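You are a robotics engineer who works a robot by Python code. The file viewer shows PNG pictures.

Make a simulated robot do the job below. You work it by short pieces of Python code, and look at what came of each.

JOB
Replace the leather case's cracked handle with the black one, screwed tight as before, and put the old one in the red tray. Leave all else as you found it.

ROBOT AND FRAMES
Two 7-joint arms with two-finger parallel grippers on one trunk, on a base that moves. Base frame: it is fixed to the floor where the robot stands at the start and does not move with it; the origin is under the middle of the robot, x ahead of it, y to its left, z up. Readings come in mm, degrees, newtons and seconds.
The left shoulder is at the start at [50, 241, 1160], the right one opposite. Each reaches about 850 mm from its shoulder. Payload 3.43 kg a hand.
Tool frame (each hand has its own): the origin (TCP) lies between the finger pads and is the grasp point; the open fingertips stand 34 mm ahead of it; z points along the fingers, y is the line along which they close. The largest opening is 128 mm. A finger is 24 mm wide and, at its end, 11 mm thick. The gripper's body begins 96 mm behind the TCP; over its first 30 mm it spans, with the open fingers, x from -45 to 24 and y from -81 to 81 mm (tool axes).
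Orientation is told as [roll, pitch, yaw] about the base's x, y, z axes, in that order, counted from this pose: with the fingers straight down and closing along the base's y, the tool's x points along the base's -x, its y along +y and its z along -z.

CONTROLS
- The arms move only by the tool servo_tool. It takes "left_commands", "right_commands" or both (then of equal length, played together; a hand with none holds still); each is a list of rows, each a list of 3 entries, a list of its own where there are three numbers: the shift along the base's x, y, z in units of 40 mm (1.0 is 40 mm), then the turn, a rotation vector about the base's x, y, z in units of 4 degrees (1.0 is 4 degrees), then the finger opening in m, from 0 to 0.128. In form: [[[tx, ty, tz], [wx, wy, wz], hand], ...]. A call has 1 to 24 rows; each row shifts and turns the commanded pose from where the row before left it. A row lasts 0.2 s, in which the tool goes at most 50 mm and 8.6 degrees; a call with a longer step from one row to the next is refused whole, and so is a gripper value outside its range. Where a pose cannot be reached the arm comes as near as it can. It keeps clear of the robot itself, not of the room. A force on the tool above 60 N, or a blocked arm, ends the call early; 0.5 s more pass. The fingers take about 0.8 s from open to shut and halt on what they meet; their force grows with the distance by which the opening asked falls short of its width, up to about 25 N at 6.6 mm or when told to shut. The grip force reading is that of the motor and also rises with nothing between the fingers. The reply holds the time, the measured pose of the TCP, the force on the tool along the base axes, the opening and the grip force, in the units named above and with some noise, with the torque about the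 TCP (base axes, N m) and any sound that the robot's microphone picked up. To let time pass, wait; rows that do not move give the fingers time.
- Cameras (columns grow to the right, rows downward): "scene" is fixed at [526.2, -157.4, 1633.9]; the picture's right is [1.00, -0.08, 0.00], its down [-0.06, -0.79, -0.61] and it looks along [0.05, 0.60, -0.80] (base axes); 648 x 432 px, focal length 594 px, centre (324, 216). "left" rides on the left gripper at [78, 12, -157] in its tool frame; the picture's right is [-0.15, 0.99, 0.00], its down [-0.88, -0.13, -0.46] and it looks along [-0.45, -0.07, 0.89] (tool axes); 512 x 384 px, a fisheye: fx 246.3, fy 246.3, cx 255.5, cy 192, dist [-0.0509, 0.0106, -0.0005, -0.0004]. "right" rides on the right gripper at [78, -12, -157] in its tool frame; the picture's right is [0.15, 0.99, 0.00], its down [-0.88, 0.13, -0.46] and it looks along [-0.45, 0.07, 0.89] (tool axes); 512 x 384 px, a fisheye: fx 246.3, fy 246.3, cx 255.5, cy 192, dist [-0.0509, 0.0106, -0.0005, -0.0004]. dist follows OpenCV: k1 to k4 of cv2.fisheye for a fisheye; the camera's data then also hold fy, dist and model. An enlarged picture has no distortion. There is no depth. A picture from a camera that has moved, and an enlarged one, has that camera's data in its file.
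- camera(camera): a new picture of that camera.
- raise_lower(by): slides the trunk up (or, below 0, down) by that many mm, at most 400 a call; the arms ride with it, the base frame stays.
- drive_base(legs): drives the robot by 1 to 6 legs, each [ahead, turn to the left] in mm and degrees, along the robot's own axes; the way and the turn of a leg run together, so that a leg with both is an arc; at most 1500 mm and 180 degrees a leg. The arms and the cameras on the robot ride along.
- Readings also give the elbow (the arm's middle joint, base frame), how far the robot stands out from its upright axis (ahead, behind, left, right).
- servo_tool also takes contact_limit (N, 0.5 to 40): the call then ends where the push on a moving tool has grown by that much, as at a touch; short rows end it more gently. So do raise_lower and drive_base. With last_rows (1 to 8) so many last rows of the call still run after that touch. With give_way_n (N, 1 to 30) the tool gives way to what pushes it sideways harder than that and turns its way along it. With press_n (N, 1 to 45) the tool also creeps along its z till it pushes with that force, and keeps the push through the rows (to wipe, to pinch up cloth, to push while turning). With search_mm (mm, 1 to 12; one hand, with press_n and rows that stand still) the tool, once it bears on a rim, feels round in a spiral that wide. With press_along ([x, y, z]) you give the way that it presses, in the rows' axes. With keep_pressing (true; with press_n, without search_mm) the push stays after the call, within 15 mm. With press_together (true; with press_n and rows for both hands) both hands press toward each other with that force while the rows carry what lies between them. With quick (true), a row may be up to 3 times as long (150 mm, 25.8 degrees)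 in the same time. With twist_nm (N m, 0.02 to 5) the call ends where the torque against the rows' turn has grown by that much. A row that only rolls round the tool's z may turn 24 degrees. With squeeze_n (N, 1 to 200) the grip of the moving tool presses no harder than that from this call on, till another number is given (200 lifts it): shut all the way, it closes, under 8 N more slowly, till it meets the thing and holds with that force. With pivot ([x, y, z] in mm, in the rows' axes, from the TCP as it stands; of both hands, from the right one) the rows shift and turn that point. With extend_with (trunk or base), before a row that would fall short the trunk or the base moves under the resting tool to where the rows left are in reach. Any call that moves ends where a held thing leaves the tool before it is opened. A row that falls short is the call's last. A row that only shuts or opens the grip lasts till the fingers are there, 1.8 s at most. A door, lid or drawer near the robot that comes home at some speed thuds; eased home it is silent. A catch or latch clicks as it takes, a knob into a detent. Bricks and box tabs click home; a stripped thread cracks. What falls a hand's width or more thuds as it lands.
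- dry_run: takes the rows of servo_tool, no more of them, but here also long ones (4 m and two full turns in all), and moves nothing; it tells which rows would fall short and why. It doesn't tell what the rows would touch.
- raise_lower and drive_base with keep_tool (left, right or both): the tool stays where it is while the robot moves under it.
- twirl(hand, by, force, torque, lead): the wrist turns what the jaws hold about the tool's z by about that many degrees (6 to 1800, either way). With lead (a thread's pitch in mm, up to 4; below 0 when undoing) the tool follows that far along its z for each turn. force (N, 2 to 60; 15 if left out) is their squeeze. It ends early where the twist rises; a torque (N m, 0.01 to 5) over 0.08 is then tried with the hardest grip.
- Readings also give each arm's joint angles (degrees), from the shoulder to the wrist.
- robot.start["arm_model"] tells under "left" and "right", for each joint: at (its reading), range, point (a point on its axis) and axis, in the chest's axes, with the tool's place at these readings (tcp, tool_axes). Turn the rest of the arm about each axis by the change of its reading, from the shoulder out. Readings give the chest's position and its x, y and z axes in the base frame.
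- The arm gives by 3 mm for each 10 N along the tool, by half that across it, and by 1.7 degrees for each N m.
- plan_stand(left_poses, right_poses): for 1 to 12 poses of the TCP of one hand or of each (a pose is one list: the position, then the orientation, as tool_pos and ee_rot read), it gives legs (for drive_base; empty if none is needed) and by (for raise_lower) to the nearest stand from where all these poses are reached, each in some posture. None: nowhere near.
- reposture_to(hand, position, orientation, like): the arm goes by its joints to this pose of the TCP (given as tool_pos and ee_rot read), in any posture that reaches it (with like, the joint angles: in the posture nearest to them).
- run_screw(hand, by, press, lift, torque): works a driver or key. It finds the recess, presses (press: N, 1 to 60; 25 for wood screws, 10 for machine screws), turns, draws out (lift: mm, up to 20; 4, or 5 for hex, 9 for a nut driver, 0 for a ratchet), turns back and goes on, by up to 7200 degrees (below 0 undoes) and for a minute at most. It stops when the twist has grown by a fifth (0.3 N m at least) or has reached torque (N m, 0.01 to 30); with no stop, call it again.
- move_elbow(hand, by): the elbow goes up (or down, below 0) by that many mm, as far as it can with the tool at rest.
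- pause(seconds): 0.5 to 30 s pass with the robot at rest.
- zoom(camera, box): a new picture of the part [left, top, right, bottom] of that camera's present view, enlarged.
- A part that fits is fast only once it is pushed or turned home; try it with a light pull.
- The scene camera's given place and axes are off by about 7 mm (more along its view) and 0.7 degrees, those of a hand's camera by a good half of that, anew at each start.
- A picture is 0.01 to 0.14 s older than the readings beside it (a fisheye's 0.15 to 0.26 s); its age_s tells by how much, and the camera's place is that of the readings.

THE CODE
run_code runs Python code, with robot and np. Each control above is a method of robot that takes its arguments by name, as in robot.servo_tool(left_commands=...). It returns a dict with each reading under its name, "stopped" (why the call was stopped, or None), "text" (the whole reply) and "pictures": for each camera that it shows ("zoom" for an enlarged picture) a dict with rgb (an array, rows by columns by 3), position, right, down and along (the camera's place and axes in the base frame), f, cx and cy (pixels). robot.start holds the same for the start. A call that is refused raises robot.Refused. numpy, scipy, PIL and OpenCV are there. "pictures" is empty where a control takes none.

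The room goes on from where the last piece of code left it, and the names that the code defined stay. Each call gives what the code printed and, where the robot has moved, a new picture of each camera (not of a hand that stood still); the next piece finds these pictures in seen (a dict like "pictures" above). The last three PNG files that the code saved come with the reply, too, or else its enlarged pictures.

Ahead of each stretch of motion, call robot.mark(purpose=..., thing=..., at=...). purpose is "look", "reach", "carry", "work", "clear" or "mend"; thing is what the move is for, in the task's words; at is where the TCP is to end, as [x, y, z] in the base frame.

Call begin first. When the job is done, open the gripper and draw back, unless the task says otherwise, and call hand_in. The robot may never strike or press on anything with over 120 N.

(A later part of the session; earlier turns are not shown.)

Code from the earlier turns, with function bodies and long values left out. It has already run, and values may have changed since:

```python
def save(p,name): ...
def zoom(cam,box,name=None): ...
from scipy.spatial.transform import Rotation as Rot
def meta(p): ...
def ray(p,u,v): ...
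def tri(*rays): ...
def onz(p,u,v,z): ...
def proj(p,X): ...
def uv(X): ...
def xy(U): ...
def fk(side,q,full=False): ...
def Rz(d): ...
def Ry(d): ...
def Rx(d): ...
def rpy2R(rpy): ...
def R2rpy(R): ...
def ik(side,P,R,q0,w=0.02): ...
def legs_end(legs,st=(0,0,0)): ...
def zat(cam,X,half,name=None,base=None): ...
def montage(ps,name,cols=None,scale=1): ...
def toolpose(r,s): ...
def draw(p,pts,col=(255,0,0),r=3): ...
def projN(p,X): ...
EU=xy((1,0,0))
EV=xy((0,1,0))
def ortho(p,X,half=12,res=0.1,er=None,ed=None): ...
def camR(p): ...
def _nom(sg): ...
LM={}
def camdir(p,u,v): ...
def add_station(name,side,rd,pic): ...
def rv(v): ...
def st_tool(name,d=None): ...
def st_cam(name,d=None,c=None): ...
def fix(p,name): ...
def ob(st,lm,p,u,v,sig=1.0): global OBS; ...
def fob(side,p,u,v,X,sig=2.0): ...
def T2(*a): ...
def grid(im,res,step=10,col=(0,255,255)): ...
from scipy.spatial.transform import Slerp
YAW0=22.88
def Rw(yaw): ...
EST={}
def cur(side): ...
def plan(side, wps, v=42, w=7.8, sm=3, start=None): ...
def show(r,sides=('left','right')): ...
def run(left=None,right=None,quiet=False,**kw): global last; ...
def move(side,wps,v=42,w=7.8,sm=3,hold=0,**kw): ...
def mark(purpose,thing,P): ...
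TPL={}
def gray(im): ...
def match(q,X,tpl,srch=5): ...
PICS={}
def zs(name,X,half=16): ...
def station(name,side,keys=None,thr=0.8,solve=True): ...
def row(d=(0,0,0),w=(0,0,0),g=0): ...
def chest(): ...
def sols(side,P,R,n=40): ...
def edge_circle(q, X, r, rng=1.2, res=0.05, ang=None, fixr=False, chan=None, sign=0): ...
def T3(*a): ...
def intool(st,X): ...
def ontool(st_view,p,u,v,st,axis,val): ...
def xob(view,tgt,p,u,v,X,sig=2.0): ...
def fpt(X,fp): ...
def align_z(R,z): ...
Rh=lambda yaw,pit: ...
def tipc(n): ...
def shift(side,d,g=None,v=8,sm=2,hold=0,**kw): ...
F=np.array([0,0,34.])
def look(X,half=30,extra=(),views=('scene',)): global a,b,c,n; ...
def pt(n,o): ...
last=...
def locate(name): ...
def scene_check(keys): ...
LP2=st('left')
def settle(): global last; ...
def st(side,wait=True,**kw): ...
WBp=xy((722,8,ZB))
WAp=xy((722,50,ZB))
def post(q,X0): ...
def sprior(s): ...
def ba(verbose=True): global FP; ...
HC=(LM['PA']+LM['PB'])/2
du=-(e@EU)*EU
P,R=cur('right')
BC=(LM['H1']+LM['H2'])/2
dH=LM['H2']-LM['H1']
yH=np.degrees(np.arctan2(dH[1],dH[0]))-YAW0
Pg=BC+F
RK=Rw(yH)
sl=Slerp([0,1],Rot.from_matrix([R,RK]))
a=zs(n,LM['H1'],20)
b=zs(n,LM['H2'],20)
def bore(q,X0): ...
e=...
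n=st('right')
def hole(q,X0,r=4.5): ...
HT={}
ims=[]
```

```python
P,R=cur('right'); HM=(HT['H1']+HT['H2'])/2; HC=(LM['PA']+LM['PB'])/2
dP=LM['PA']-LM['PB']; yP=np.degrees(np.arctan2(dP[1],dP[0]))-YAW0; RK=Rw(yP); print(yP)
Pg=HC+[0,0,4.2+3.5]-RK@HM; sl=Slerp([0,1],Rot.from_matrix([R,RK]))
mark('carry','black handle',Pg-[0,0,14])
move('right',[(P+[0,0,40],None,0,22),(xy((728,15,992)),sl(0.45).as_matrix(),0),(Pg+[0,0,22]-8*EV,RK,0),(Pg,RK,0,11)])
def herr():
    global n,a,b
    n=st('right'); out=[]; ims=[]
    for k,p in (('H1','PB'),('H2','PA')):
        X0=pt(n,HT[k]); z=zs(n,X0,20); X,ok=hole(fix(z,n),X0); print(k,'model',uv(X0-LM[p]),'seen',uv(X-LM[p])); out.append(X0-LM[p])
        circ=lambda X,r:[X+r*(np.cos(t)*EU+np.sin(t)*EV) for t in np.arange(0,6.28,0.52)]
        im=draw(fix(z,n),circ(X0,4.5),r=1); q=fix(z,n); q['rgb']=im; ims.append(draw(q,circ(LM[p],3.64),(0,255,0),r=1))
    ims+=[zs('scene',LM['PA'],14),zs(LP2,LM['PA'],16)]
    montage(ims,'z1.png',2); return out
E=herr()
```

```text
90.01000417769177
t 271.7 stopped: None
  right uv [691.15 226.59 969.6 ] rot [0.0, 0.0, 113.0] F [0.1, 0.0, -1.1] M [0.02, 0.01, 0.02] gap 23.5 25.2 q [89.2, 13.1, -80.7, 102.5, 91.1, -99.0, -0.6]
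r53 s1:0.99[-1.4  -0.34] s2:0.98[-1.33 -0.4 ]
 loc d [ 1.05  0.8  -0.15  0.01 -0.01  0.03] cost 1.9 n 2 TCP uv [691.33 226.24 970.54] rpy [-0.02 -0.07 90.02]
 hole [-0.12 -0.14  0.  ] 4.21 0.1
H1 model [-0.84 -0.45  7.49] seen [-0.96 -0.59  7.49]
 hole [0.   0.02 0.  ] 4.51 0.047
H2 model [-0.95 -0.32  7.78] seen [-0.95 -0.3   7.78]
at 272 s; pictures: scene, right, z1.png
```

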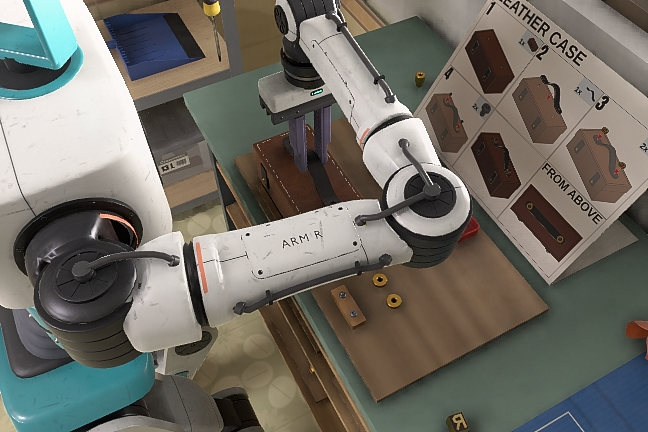

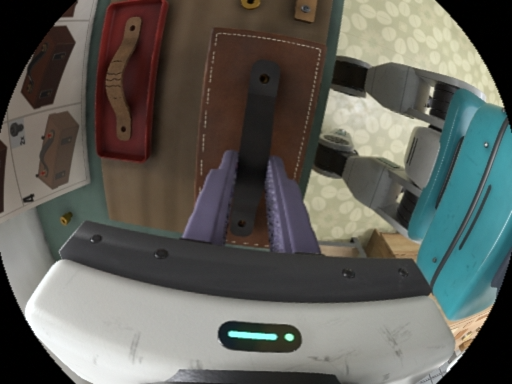

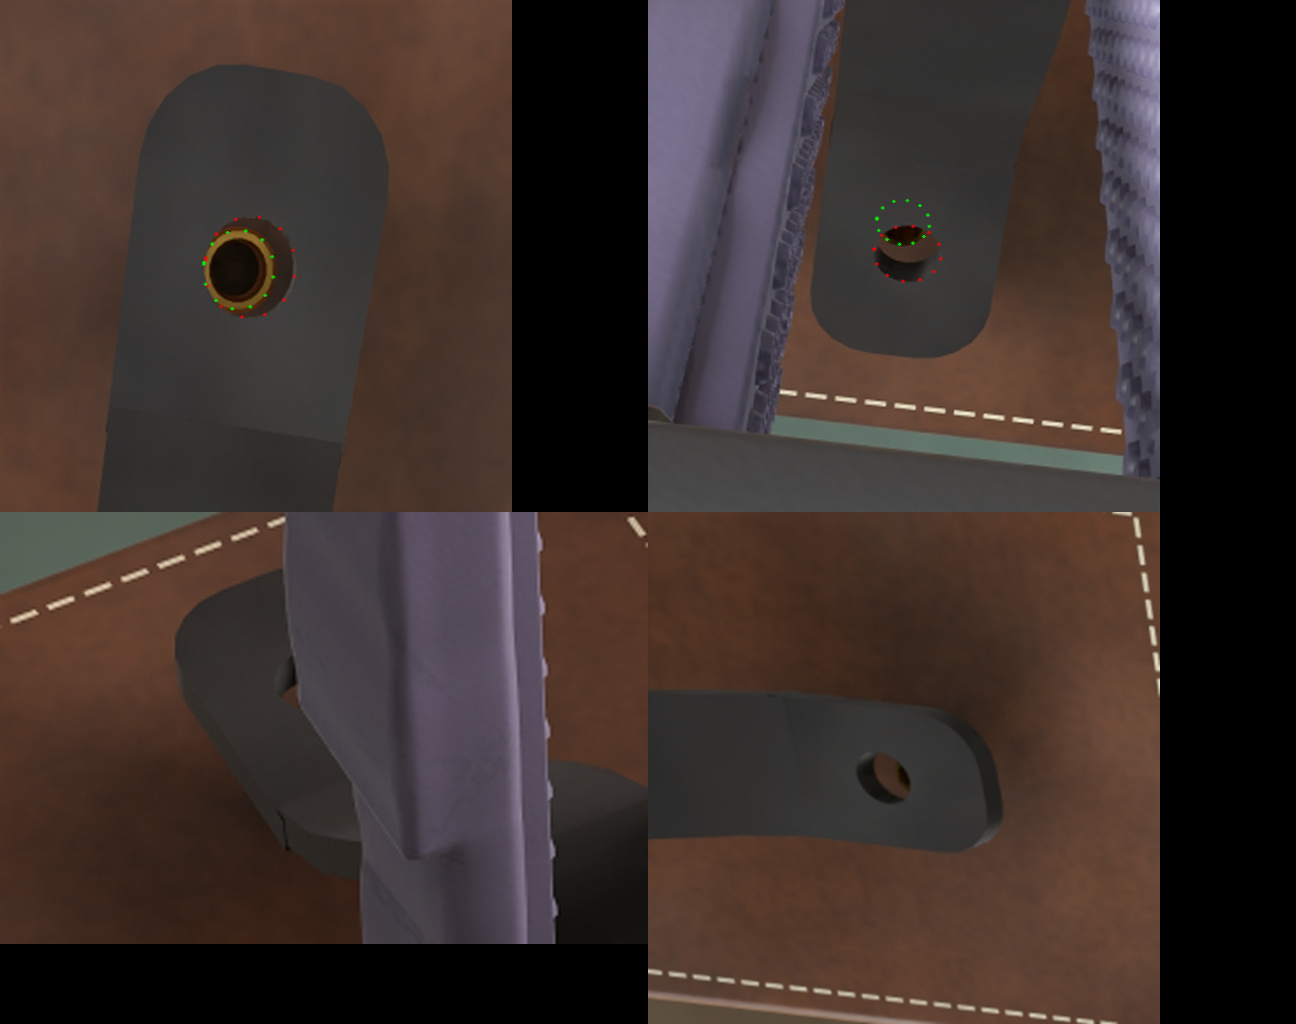

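```python
e=(E[0]+E[1])/2
run(right=[row([-0.85*e[0],-0.85*e[1],-1.2])]+[row([0,0,-2.3])]*6,contact_limit=4)
E=herr(); print(last['right_mean force'])
```

```text
t 274.3 stopped: stopped in row 7 (right hand): the force on the tool changed by as much as was asked; the commanded pose now lies on the row's line, as far along as the tool got
  right uv [691.95 226.69 957.1 ] rot [0.1, 0.0, 112.9] F [-0.2, -0.3, 0.6] M [-0.07, -0.05, -0.05] gap 23.5 24.6 q [87.8, 13.1, -81.8, 102.4, 89.5, -98.0, -0.8]
r54 s1:0.99[-0.2   0.23] s2:0.98[-0.08  0.33]
 loc d [ 0.32 -0.22 -0.24  0.   -0.01 -0.04] cost 0.6 n 2 TCP uv [692.53 226.97 956.81] rpy [ 0.07  0.   89.99]
 hole [-0.35  0.32  0.  ] 4.19 0.047
H1 model [ 0.23  0.21 -6.14] seen [-0.12  0.53 -6.14]
 hole [-0.2   0.05  0.  ] 4.36 0.124
H2 model [ 0.2   0.34 -6.04] seen [-0.01  0.39 -6.04]
[-0.2, -0.56, 0.47]
at 275 s; pictures: scene, right, z1.png
```

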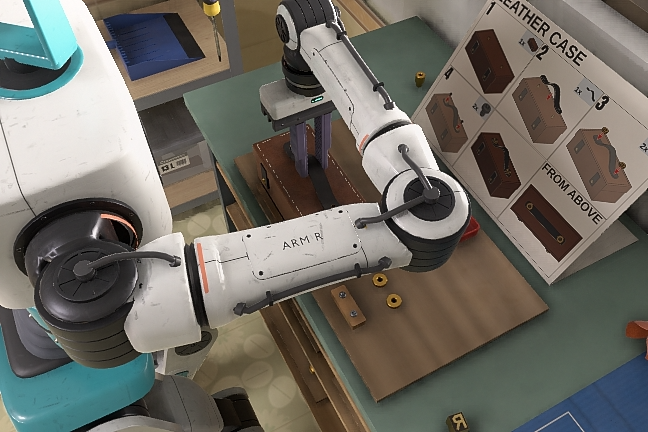

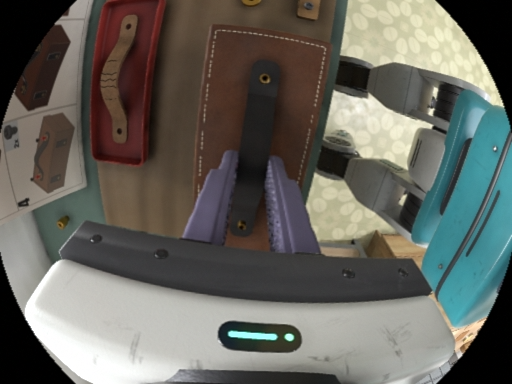

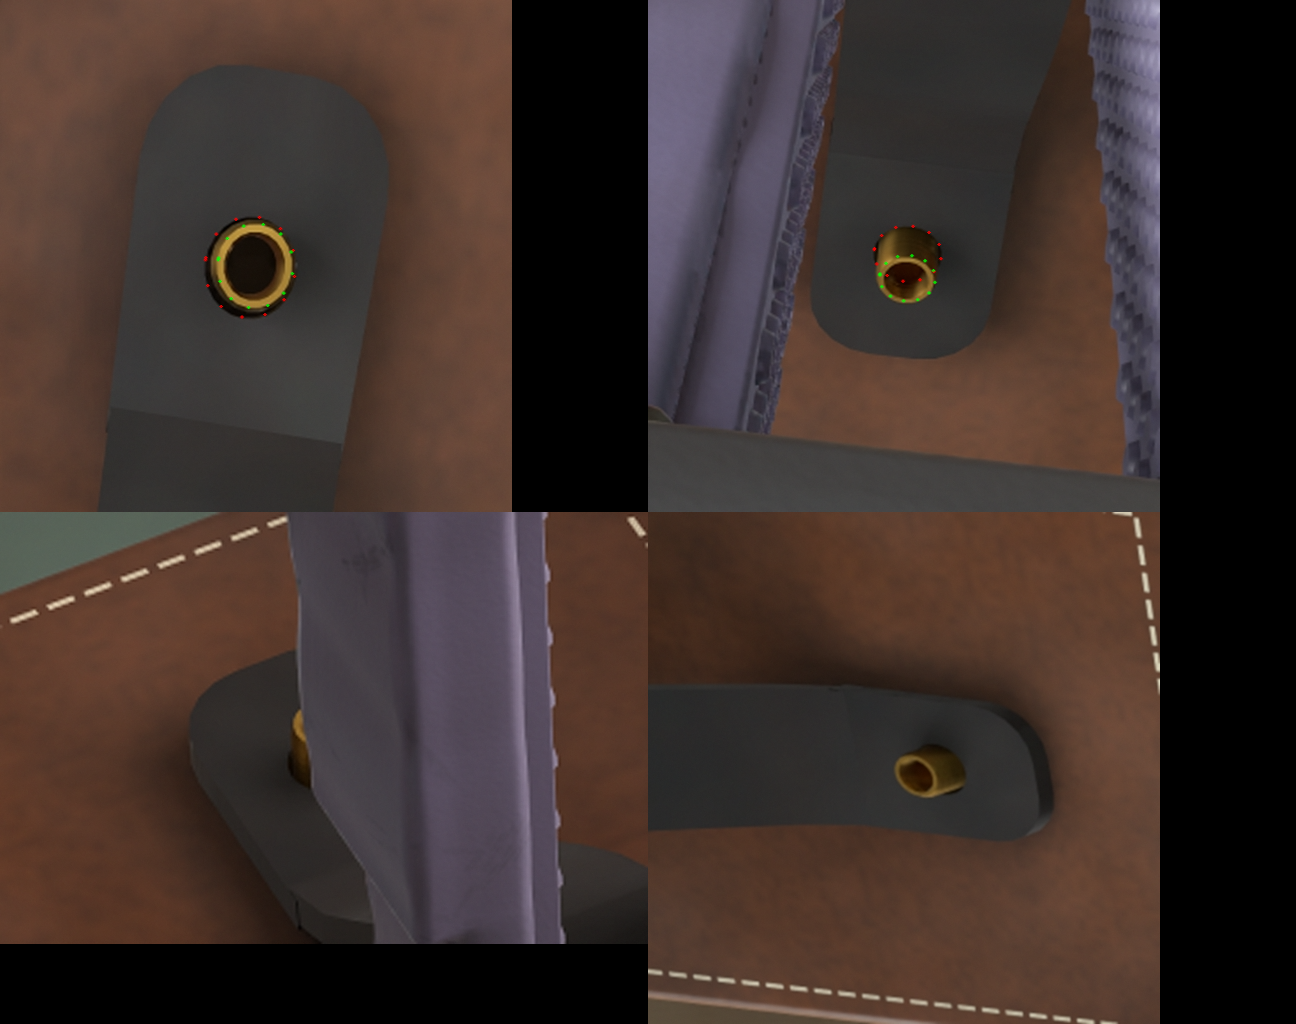

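```python
for k in ('PA','PB'):
    z=zs(n,LM[k],16); q=fix(z,n); X,ok=post(q,LM[k])
    if ok: ob(n,k,z,*proj(q,X),0.6)
locate(n)
for k,(p0,p1,t) in {'t1':('s1','s3',0.48),'t2':('s2','s4',0.46),'t3':('s1','s3',0.60),'t4':('s2','s4',0.56)}.items():
    LM[k]=LM[p0]+t*(LM[p1]-LM[p0]); TPL[k]=ortho(fix(zs(n,LM[k],16),n),LM[k],4.5,0.1)
montage([TPL[k] for k in ('t1','t2','t3','t4')],'z3.png',scale=2)
def station(name,side,keys=None,thr=0.8,solve=True):
    pic=robot.camera(camera=side)['pictures'][side]; PICS[name]=pic
    add_station(name,side,last,pic); out=[]
    for k in (keys if keys is not None else TPL):
        q=fix(pic,name); c=proj(q,LM[k]); d=LM[k]-q['position']
        if not(20<c[0]<492 and 16<c[1]<262) or d@q['along']/np.linalg.norm(d)<0.55: continue
        try: z=zs(name,LM[k],16)
        except robot.Refused: continue
        qz=fix(z,name); X,s_,o=match(qz,LM[k],TPL[k],2.2 if k[0]=='t' else 5)
        if X is not None and s_>thr:
            u,v=proj(qz,X); ob(name,k,z,u,v,1.5 if k[0]=='t' else 1.0); out.append(f"{k}:{s_:.2f}{uv(X-LM[k])[:2]}")
    print(name,' '.join(out))
    if solve: locate(name)
def circ(X,r): return [X+r*(np.cos(t)*EU+np.sin(t)*EV) for t in np.arange(0,6.28,0.52)]
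def ov(z,s,red=(),green=()):
    q=fix(z,s); q['rgb']=draw(q,red,r=1); return draw(q,green,(0,255,0),r=1)
def grip_washer(k):
    global n,WT
    n=st('right'); z=zs(n,LM[k],26); Xw,r_,e=bore(fix(z,n),LM[k]); print('washer',uv(Xw-LM[k]),r_,e,'tips',uv(tipc(n)-Xw))
    assert np.linalg.norm((tipc(n)-Xw)[:2])<4
    shift('right',Xw+[0,0,-4.0]-tipc(n),v=6)
    run(right=[row(g=0)])
    n=st('right',wait=False); z=zs(n,LM[k],26); Xw,r_,e=bore(fix(z,n),LM[k]); WT=intool(n,Xw); print('in tool',WT,r_,e)
    montage([ov(z,n,circ(Xw,11.3)+circ(Xw,5.15))],'z2.png')
    assert 20<last['right_finger_gap']<23.5
for k in ('wa','wb'): LM[k][2]=818.4
P,R=cur('right'); RK=Rw(90); Pg=LM['wa']+[0,0,-4]+F
mark('clear','black handle',P+[0,0,30])
run(right=[row(g=36)],quiet=True); EST['right']=(P,R)
mark('reach','left brass washer',Pg)
move('right',[(P+[0,0,30],None,36,16),(xy((716,130,945))+F,RK,33),(xy((721,60,915))+F,RK,33),(Pg+[0,0,45],RK,33),(Pg+[0,0,12],RK,33,20)])
grip_washer('wa')
```

```text
post [0.15 0.34 0.  ] 2.91 0.008
 post [0.09 0.04 0.  ] 2.94 0.001
 loc d [ 0.16 -0.27 -0.56 -0.03 -0.08 -0.01] cost 4.1 n 4 TCP uv [692.36 226.99 956.49] rpy [ 0.01  0.06 90.02]
t 278.6 stopped: None
  right uv [721.15  49.9  860.7 ] rot [0.0, 0.0, 112.9] F [-0.3, -0.3, 0.1] M [-0.01, 0.02, 0.03] gap 33.3 0.1 q [76.5, 44.5, -85.2, 113.0, 79.2, -89.3, -21.7]
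r55 
 loc d [0. 0. 0. 0. 0. 0.] cost 0.0 n 0 TCP uv [721.15  50.79 861.05] rpy [-0.1  -0.08 89.94]
washer [-0.31  1.29  0.  ] 11.342666488772439 0.055616549057193154 tips [ 0.04 -0.32  8.65]
t 280.2 stopped: None
  right uv [721.03  50.38 846.4 ] rot [0.0, 0.0, 112.9] F [-0.3, -0.1, -1.1] M [-0.01, -0.02, 0.04] gap 33.3 0.0 q [75.0, 44.3, -86.0, 112.6, 77.5, -88.0, -21.7]
t 281.2 stopped: None
  right uv [721.03  50.38 846.2 ] rot [0.0, 0.0, 112.9] F [0.0, -0.04, -0.2] M [0.0, -0.02, 0.01] gap 21.2 25.1 q [75.0, 44.3, -86.1, 112.6, 77.5, -88.0, -21.7]
r56 
 loc d [0. 0. 0. 0. 0. 0.] cost 0.0 n 0 TCP uv [720.44  50.3  847.45] rpy [-0.05 -0.08 90.02]
in tool [-0.24 -0.03 29.05] 11.324441057196278 0.08827435466166555
at 281 s; pictures: scene, right, z3.png, z2.png
```

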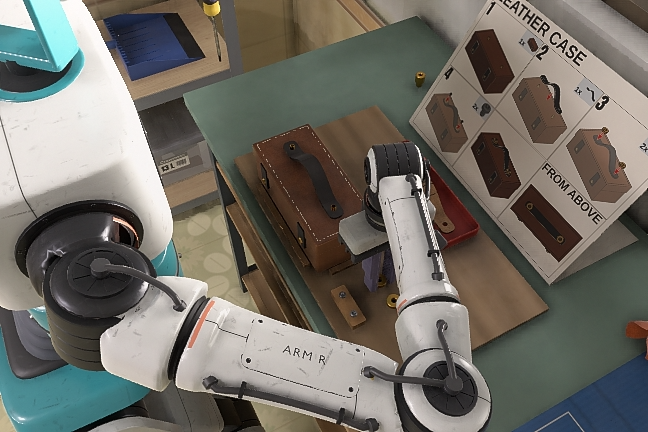

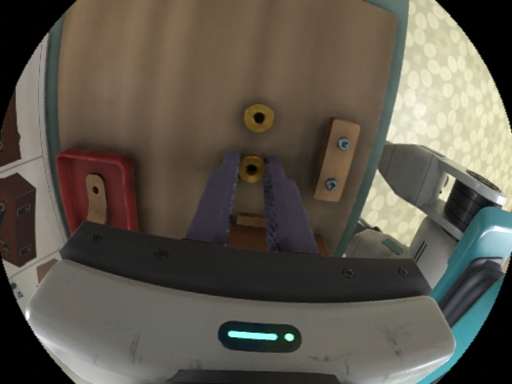

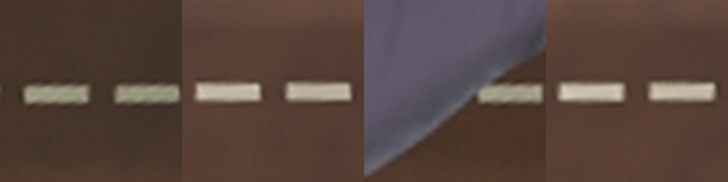

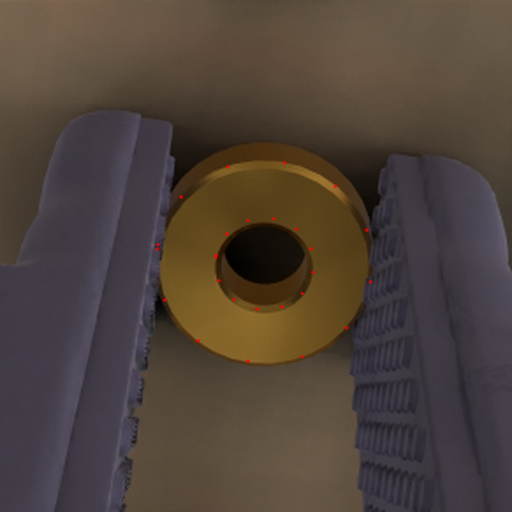

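```python
TPL.pop('t3',None)
def werr(p):
    global n
    n=st('right'); X0=pt(n,WT); z=zs(n,X0,26); print('washer-post',uv(X0-LM[p]))
    montage([ov(z,n,circ(X0,5.15),circ(LM[p],2.94)),ov(zs(LP2,LM[p],16),LP2,circ(X0,11.3)),ov(zs('scene',LM[p],14),'scene',circ(X0,11.3))],'z1.png',2)
    return X0-LM[p]
P,R=cur('right'); Pg=LM['PA']+[0,0,9.2]-RK@WT
mark('carry','left brass washer',Pg-[0,0,9])
move('right',[(P+[0,0,50],None,0,25),(xy((718,66,930))+F,RK,0),(xy((703,175,958))+F,RK,0),(Pg+[0,0,45]-12*EV,RK,0),(Pg,RK,0,16)])
e=werr('PA')
```

```text
t 284.3 stopped: None
  right uv [693.13 298.99 947.  ] rot [-0.1, 0.0, 112.9] F [-1.0, 0.8, -0.1] M [-0.01, -0.02, 0.0] gap 21.1 25.1 q [90.3, 0.2, -86.2, 89.9, 90.2, -93.8, -0.1]
r57 t1:0.98[-0.85  0.35] t2:0.98[-0.62  0.37] t4:0.99[-0.61  0.42]
 loc d [ 0.8  -0.07 -0.49  0.   -0.   -0.01] cost 0.9 n 3 TCP uv [692.77 299.44 946.73] rpy [-0.08 -0.09 89.95]
washer-post [ 0.72  0.31 10.22]
at 285 s; pictures: scene, right, z1.png
```

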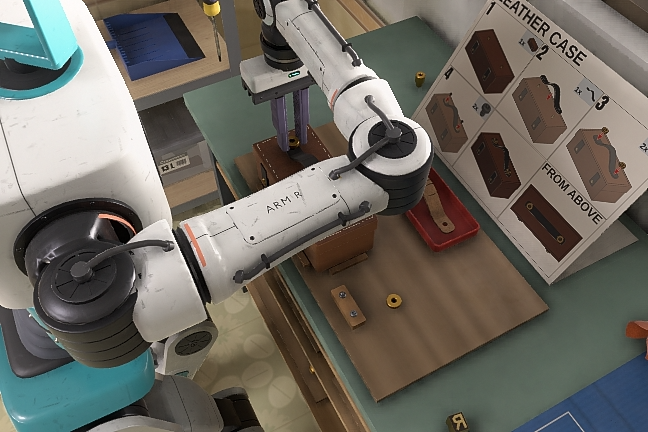

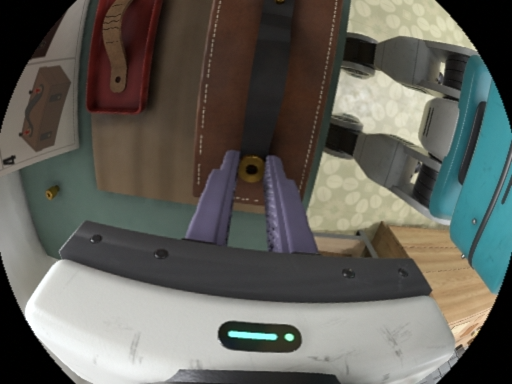

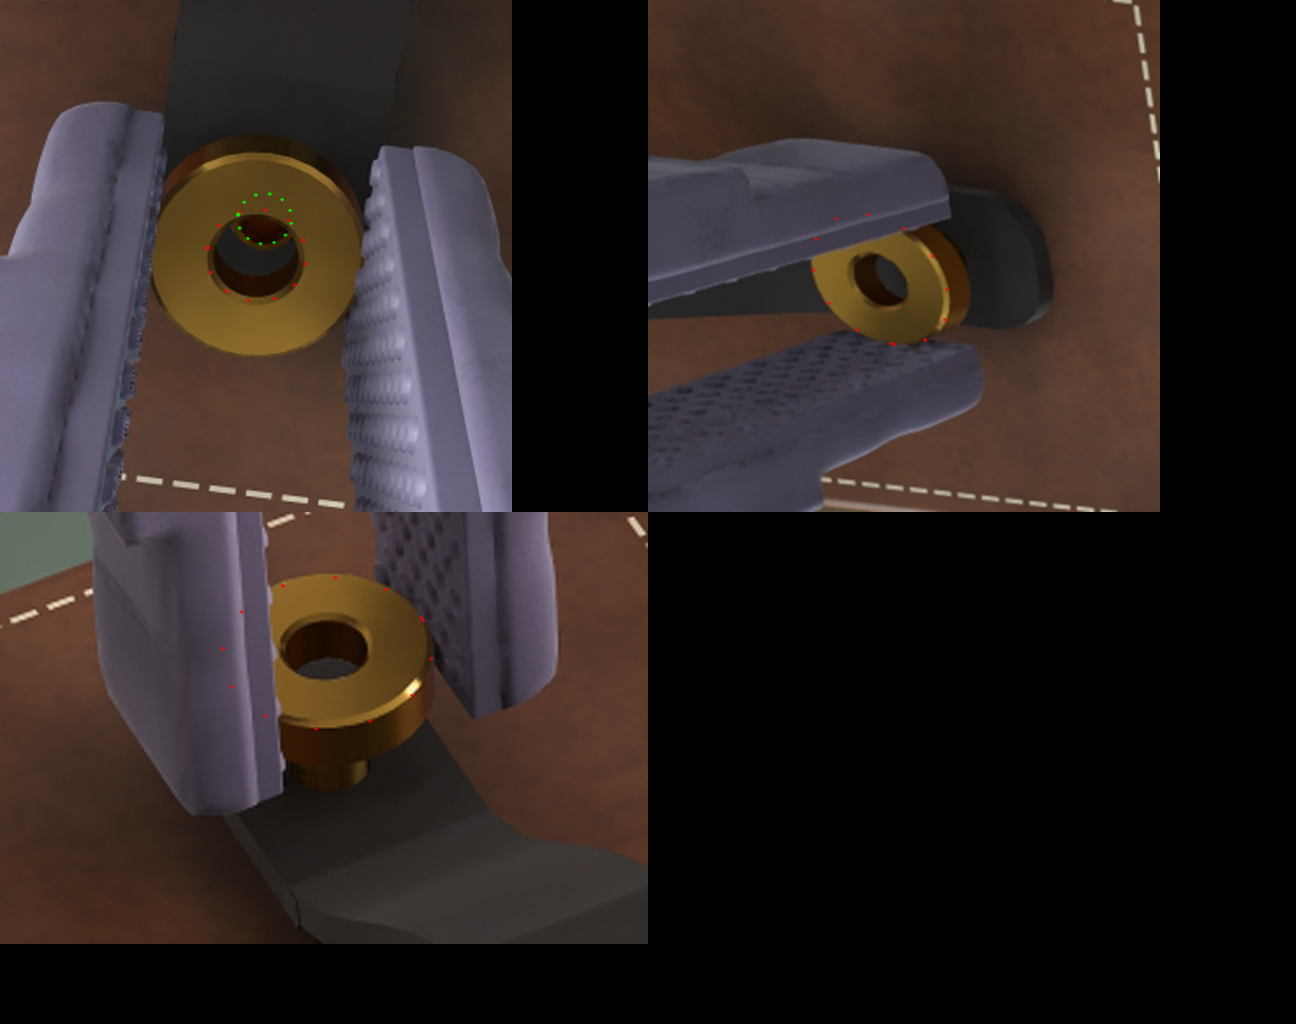

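```python
run(right=[row([-0.85*e[0],-0.85*e[1],-1.5])]+[row([0,0,-(e[2]-1.5+0.8)/4])]*4,contact_limit=3.5)
e=werr('PA'); print(last['right_mean force'])
import shutil; shutil.copy('z1.png','z3.png')
if e[2]<1.2:
    P,R=cur('right'); Pg=LM['wb']+[0,0,-4]+F
    mark('clear','left brass washer',P+[0,0,30])
    run(right=[row(g=33)],quiet=True); EST['right']=(P,R)
    mark('reach','right brass washer',Pg)
    move('right',[(P+[0,0,50]-6*EV,None,33,22),(xy((706,170,955))+F,RK,33),(xy((721,50,910))+F,RK,33),(Pg+[0,0,42],RK,33),(Pg+[0,0,12],RK,33,20)])
    grip_washer('wb')
    P,R=cur('right'); Pg=LM['PB']+[0,0,9.2]-RK@WT
    mark('carry','right brass washer',Pg-[0,0,9])
    move('right',[(P+[0,0,40],None,0,25),(xy((712,66,925))+F,RK,0),(Pg+[0,0,22]-6*EV,RK,0),(Pg,RK,0,12)])
    e=werr('PB')
```

```text
t 286.0 stopped: None
  right uv [692.54 299.67 937.  ] rot [-0.1, 0.0, 112.9] F [-0.3, 0.2, 2.1] M [0.01, 0.03, 0.0] gap 21.1 24.6 q [89.3, 0.3, -87.0, 90.2, 89.3, -92.9, 0.0]
r58 s4:0.83[-0.61  0.3 ] t1:0.99[-0.98 -0.04] t2:0.98[-0.5  -0.02] t4:0.99[-0.49  0.09]
 loc d [ 0.64  0.25 -0.68  0.06 -0.   -0.01] cost 2.8 n 4 TCP uv [692.   299.31 936.65] rpy [-0.06 -0.14 89.94]
washer-post [-0.07  0.21  0.14]
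[-0.08, -0.14, 2.28]
t 290.5 stopped: None
  right uv [722.84   6.08 858.5 ] rot [0.0, -0.1, 112.9] F [0.0, 0.0, -0.2] M [-0.02, -0.06, 0.01] gap 32.9 0.1 q [78.2, 51.7, -88.1, 113.9, 80.3, -86.1, -27.5]
r59 
 loc d [0. 0. 0. 0. 0. 0.] cost 0.0 n 0 TCP uv [722.02   6.83 859.13] rpy [-0.06 -0.1  89.99]
washer [-0.53  0.32  0.  ] 11.332038347178125 0.0543041018199073 tips [ 0.81 -1.37  6.73]
t 292.0 stopped: None
  right uv [720.42   8.07 847.4 ] rot [-0.2, 0.0, 112.8] F [-0.5, 0.8, -0.5] M [0.02, 0.04, -0.02] gap 32.9 0.0 q [77.0, 51.4, -88.7, 113.8, 78.9, -85.1, -27.1]
t 292.5 stopped: None
  right uv [720.51   8.03 847.3 ] rot [-0.1, 0.0, 113.4] F [0.13, -0.08, -0.1] M [-0.01, 0.02, -0.01] gap 21.3 25.2 q [77.0, 51.4, -88.7, 113.8, 78.9, -85.1, -27.6]
r60 
 loc d [0. 0. 0. 0. 0. 0.] cost 0.0 n 0 TCP uv [720.39   8.1  848.14] rpy [-0.08 -0.03 90.46]
in tool [ 0.2  -0.74 29.74] 11.303709233597415 0.08514389561120872
t 294.8 stopped: None
  right uv [692.63 155.46 946.7 ] rot [0.0, 0.3, 112.7] F [0.2, 0.4, -0.3] M [-0.05, -0.01, 0.01] gap 21.2 24.9 q [88.5, 26.5, -84.0, 111.7, 90.8, -95.9, -4.6]
r61 s1:0.99[-1.13  0.56] s2:0.97[-0.89  0.53]
 loc d [ 1.08 -0.06 -0.5   0.   -0.01  0.01] cost 1.3 n 2 TCP uv [692.87 154.74 946.26] rpy [ 0.08  0.34 89.9 ]
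washer-post [0.7  1.04 9.08]
at 295 s; pictures: scene, right, z3.png, z2.png, z1.png
```

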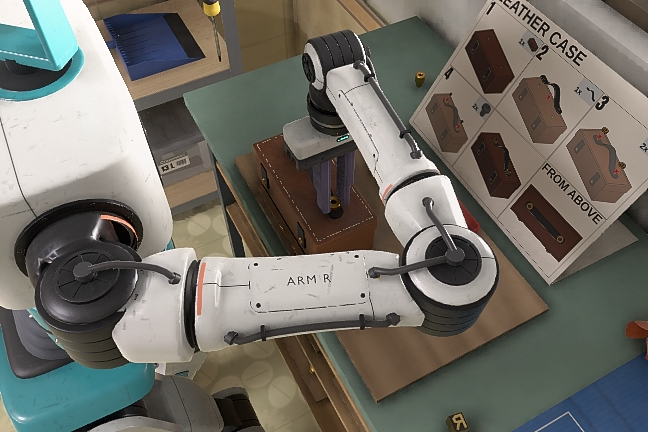

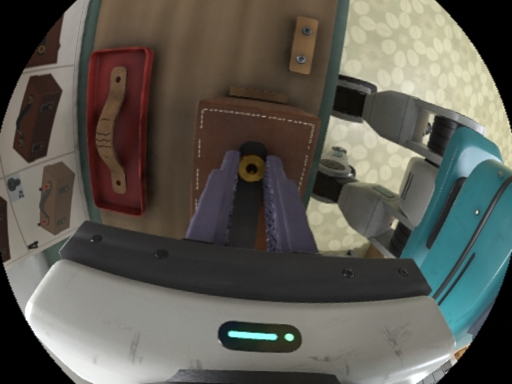

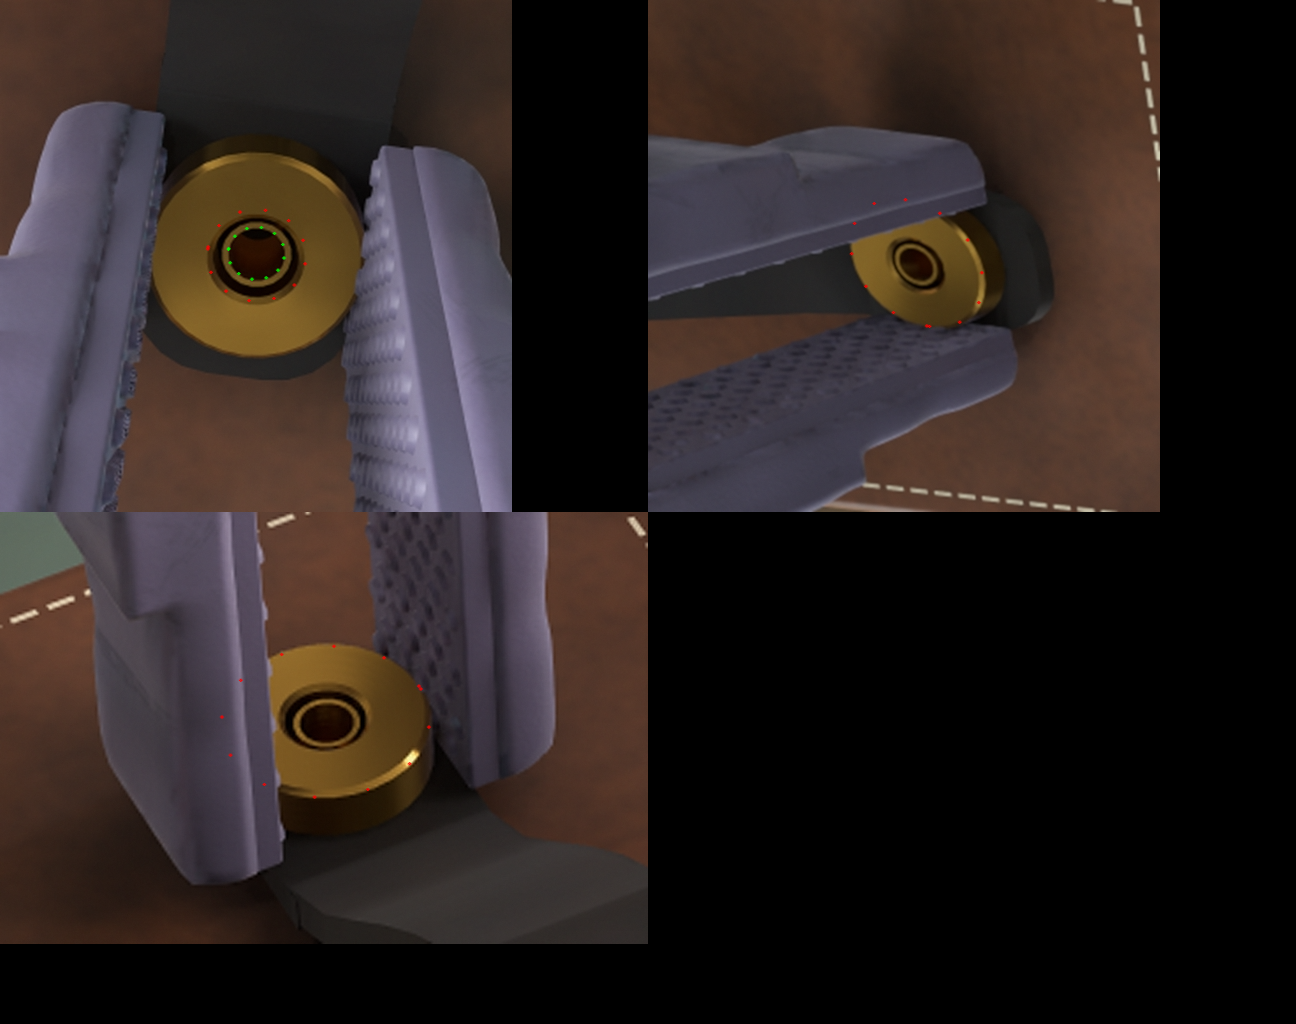

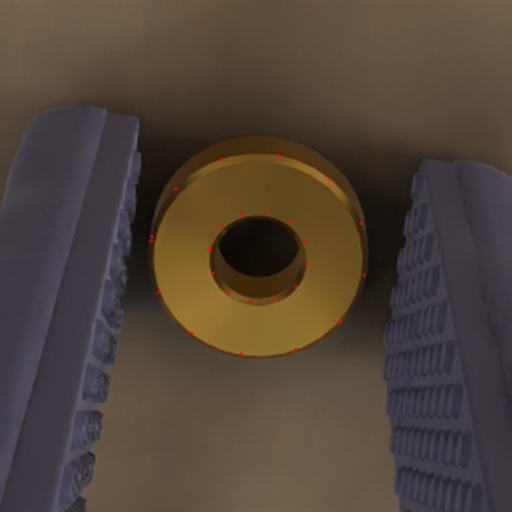

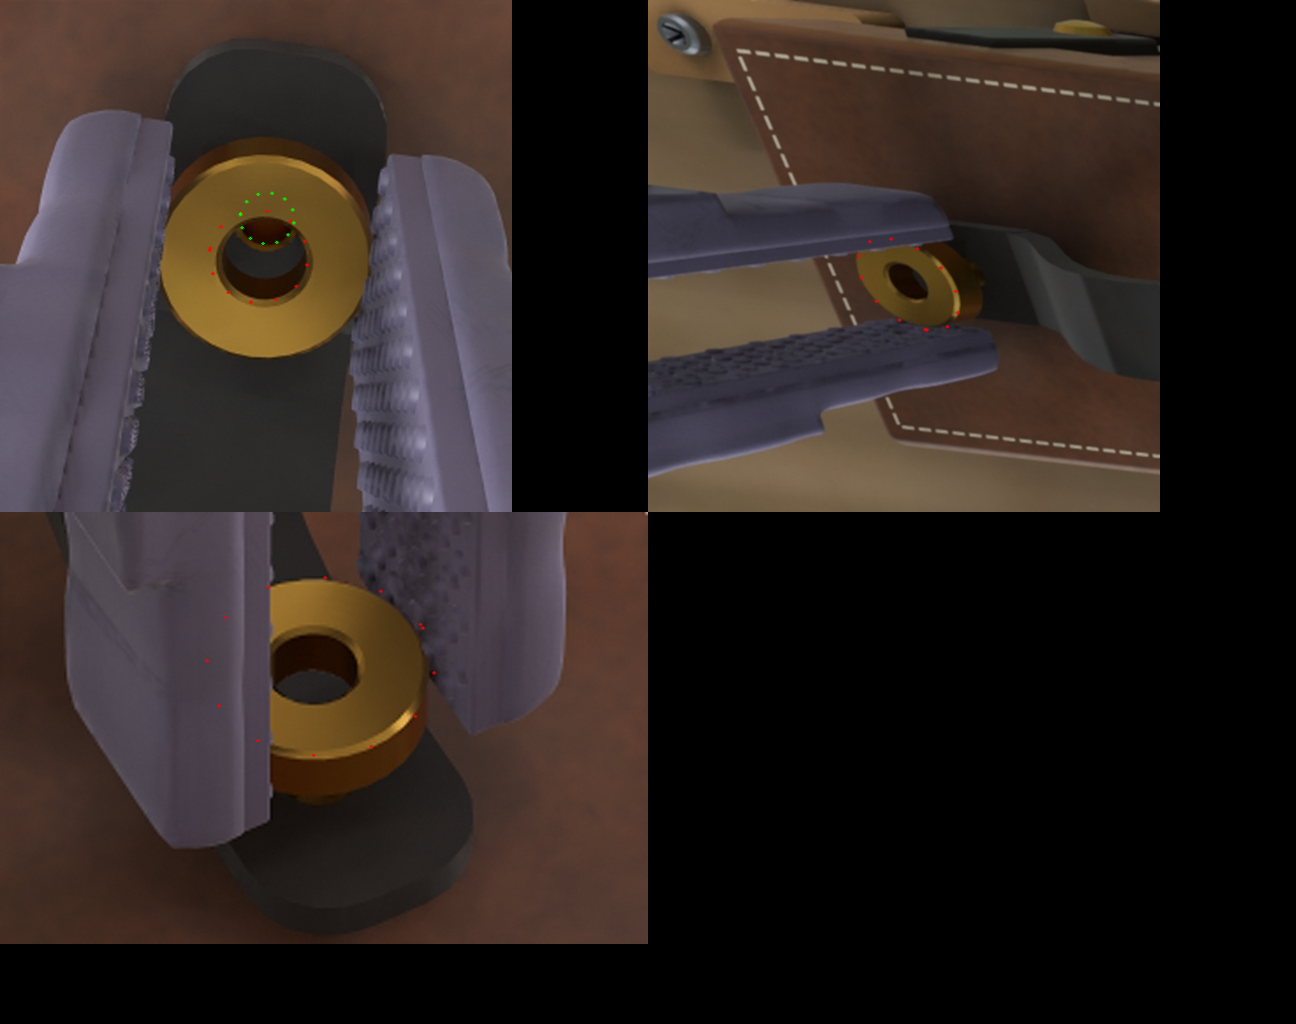

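```python
X0=pt(n,WT); z=zs(n,X0,26); X,r_,er=bore(fix(z,n),X0); WT=intool(n,X); e=X-LM['PB']; print(WT,uv(e))
for k in ('K1','K2'):
    X0=LM[k]+[0,0,4.6]; z=zs(n,X0,16); X,r_,er=edge_circle(fix(z,n),X0,4.4,rng=0.7); print(k,uv(X-LM[k]),r_,er)
run(right=[row([-0.85*e[0],-0.85*e[1],-1.2])]+[row([0,0,-(e[2]-1.2+0.8)/4])]*4,contact_limit=3.5)
e=werr('PB'); print(last['right_mean force'])
shutil.copy('z1.png','z3.png')
if e[2]<1.2:
    P,R=cur('right'); Pg=LM['K2']+F
    mark('clear','right brass washer',P+[0,0,20])
    run(right=[row(g=32)],quiet=True); EST['right']=(P,R)
    mark('reach','left screw',Pg)
    move('right',[(P+[0,0,24],None,32,14),(xy((660,62,918))+F,RK,22),(Pg+[0,0,45],RK,22),(Pg+[0,0,11],RK,22,20)])
    n=st('right'); X0=LM['K2']+[0,0,4.6]; z=zs(n,X0,20); X,r_,er=edge_circle(fix(z,n),X0,4.4,rng=0.7); print(uv(X-LM['K2']),r_,er,uv(tipc(n)-LM['K2']))
    montage([ov(z,n,circ(X,4.4),circ(X0,4.4)),grid(ortho(fix(z,n),X0,10,0.04),0.04,1)],'z1.png')
```

```text
[ 0.15 -0.07 29.74] [0.03 1.09 9.08]
K1 [0.38 0.03 4.6 ] 3.979973132421998 0.28607106873116006
K2 [-0.14  0.5   4.6 ] 4.022256414138735 0.1479916170309652
t 296.7 stopped: None
  right uv [692.42 153.92 937.6 ] rot [-0.1, 0.3, 112.7] F [-0.1, -0.2, 2.0] M [0.04, 0.01, -0.02] gap 21.2 24.9 q [88.8, 26.9, -85.5, 111.9, 90.5, -94.5, -4.8]
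r62 s1:0.99[-0.46  0.61] s2:0.97[-0.41  0.56]
 loc d [ 0.59 -0.36 -0.11  0.   -0.01  0.02] cost 0.6 n 2 TCP uv [692.79 153.84 937.63] rpy [-0.07  0.26 89.87]
washer-post [0.02 0.23 0.45]
[-0.19, -0.85, 2.64]
t 300.2 stopped: None
  right uv [654.23  49.16 867.2 ] rot [-0.1, 0.3, 113.0] F [0.6, 0.5, -0.5] M [-0.03, 0.0, 0.01] gap 23.1 0.0 q [79.6, 49.2, -90.6, 127.9, 79.3, -87.7, -11.0]
r63 
 loc d [0. 0. 0. 0. 0. 0.] cost 0.0 n 0 TCP uv [653.48  49.53 866.94] rpy [-0.08  0.23 90.01]
[ 0.36 -0.1   4.6 ] 4.202342877366241 0.22830117682056228 [0.04 0.28 9.07]
at 301 s; pictures: scene, right, z3.png, z1.png
```

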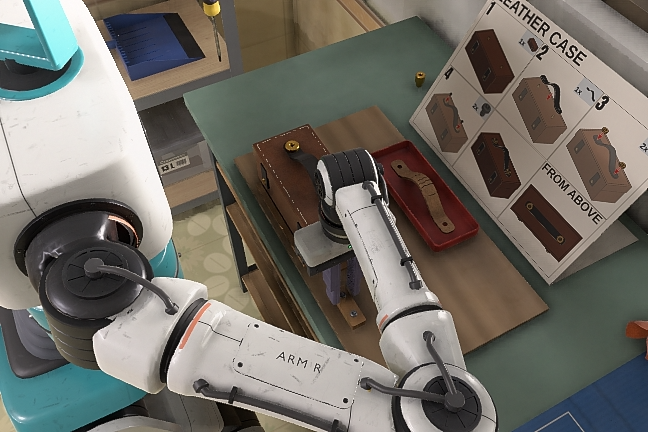

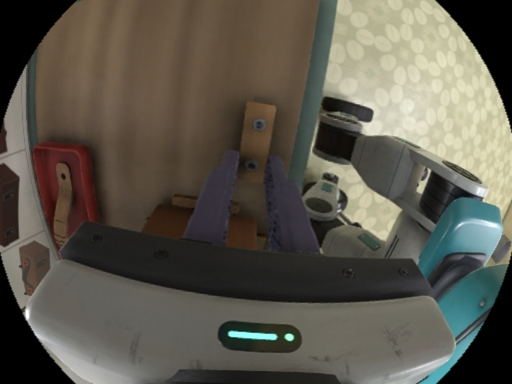

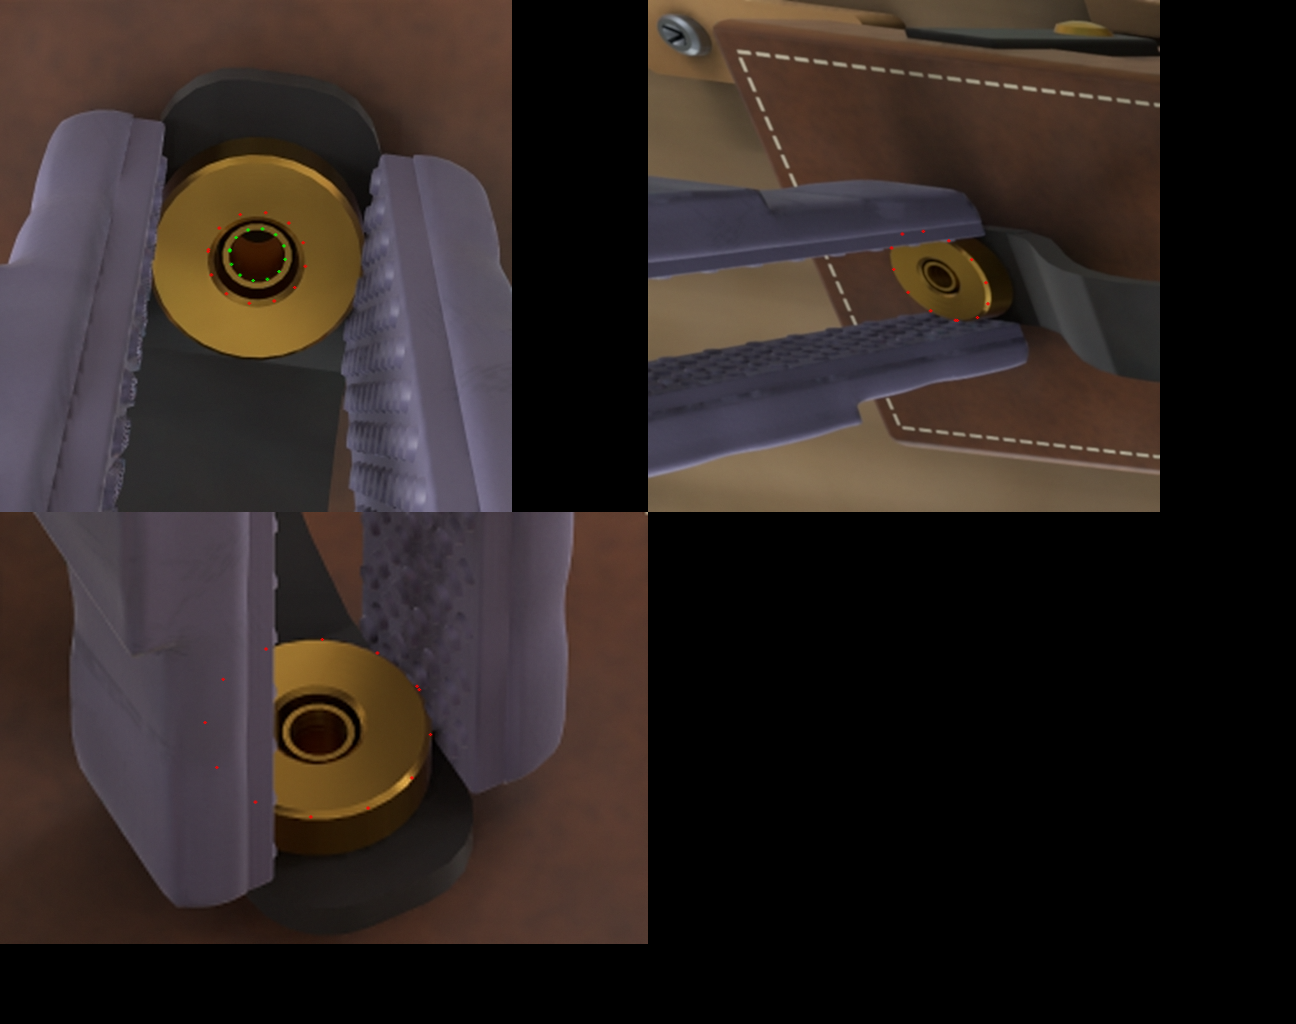

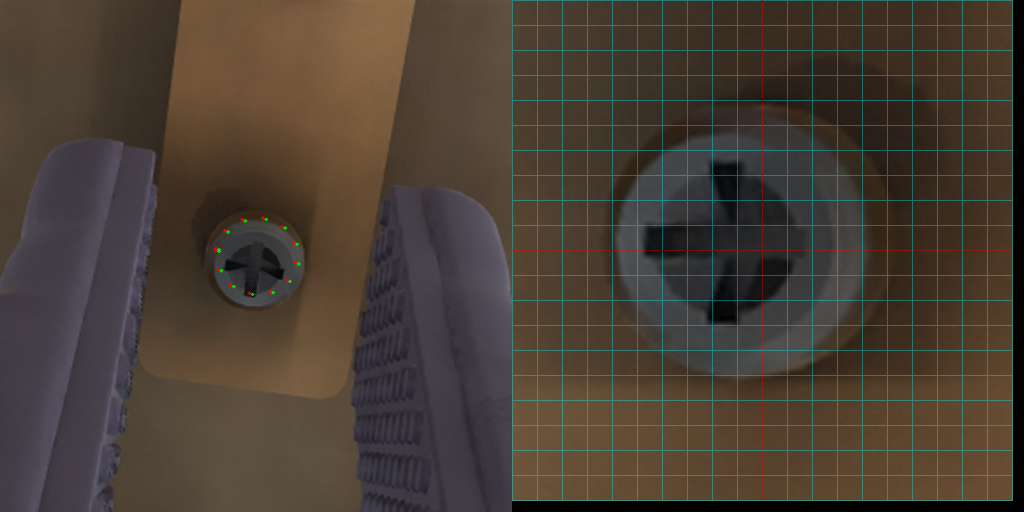

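```python
d=0.25*EU+1.0*EV
run(right=[row(d+[0,0,-2.5],g=22)]+[row([0,0,-z],g=22) for z in (3,2,1.5)],contact_limit=3)
run(right=[row(g=0)])
n=st('right'); print(last['right_mean force']); X0=pt(n,[0,0,29.3]); z=zs(n,X0,20)
montage([z,grid(ortho(fix(z,n),X0,10,0.04),0.04,1)],'z2.png')
if 8.5<last['right_finger_gap']<11.5:
    P,R=cur('right'); Pg=LM['PA']+[0,0,9]+F
    mark('carry','left screw',Pg-[0,0,6])
    move('right',[(P+[0,0,22],None,0,11),(P+[0,0,60],None,0,35),(xy((657,64,930))+F,RK,0),(xy((676,175,960))+F,RK,0),(Pg+[0,0,42]-12*EV,RK,0),(Pg,RK,0,16)])
    n=st('right'); X0=pt(n,[0,0,29.3]); print(uv(tipc(n)-LM['PA']))
    a=zs(n,X0,20); b=zs(LP2,X0,12); c=zs('scene',X0,14)
    montage([ov(a,n,circ(X0,4.4),circ(LM['PA'],3.64)),ov(b,LP2,circ(X0,4.4),circ(LM['PA'],3.64)),ov(c,'scene',circ(X0,4.4),circ(LM['PA'],3.64)),grid(ortho(fix(a,n),X0,10,0.04),0.04,1)],'z1.png',2)
```

```text
t 301.8 stopped: None
  right uv [653.78  50.43 857.8 ] rot [0.0, 0.3, 113.0] F [-0.3, -0.1, 1.0] M [0.0, 0.0, 0.02] gap 23.1 0.1 q [78.6, 48.8, -91.3, 127.6, 77.9, -87.0, -10.8]
t 302.5 stopped: None
  right uv [654.78  48.39 859.1 ] rot [0.4, 0.0, 112.9] F [-0.05, 0.01, 0.38] M [-0.04, 0.0, -0.01] gap 10.0 24.4 q [78.6, 49.0, -91.1, 127.0, 78.5, -86.8, -11.5]
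r64 
 loc d [0. 0. 0. 0. 0. 0.] cost 0.0 n 0 TCP uv [654.15  49.25 859.08] rpy [ 0.39 -0.03 90.02]
[0.2, 0.29, 0.3]
t 306.4 stopped: None
  right uv [692.75 301.21 950.4 ] rot [-0.2, 0.1, 112.9] F [-0.7, 0.0, 1.7] M [0.02, 0.01, 0.02] gap 10.0 24.7 q [90.8, -0.1, -86.5, 89.7, 90.6, -93.6, 0.0]
r65 s4:0.97[ 0.56 -0.29] t1:0.98[ 0.43 -0.34] t2:0.98[ 0.68 -0.37] t4:0.99[ 0.7 -0.3]
 loc d [-0.65  0.07 -0.24  0.05  0.01 -0.01] cost 2.3 n 4 TCP uv [692.04 300.65 949.43] rpy [-0.25  0.01 89.93]
[0.06 1.23 7.96]
at 307 s; pictures: scene, right, z2.png, z1.png
```

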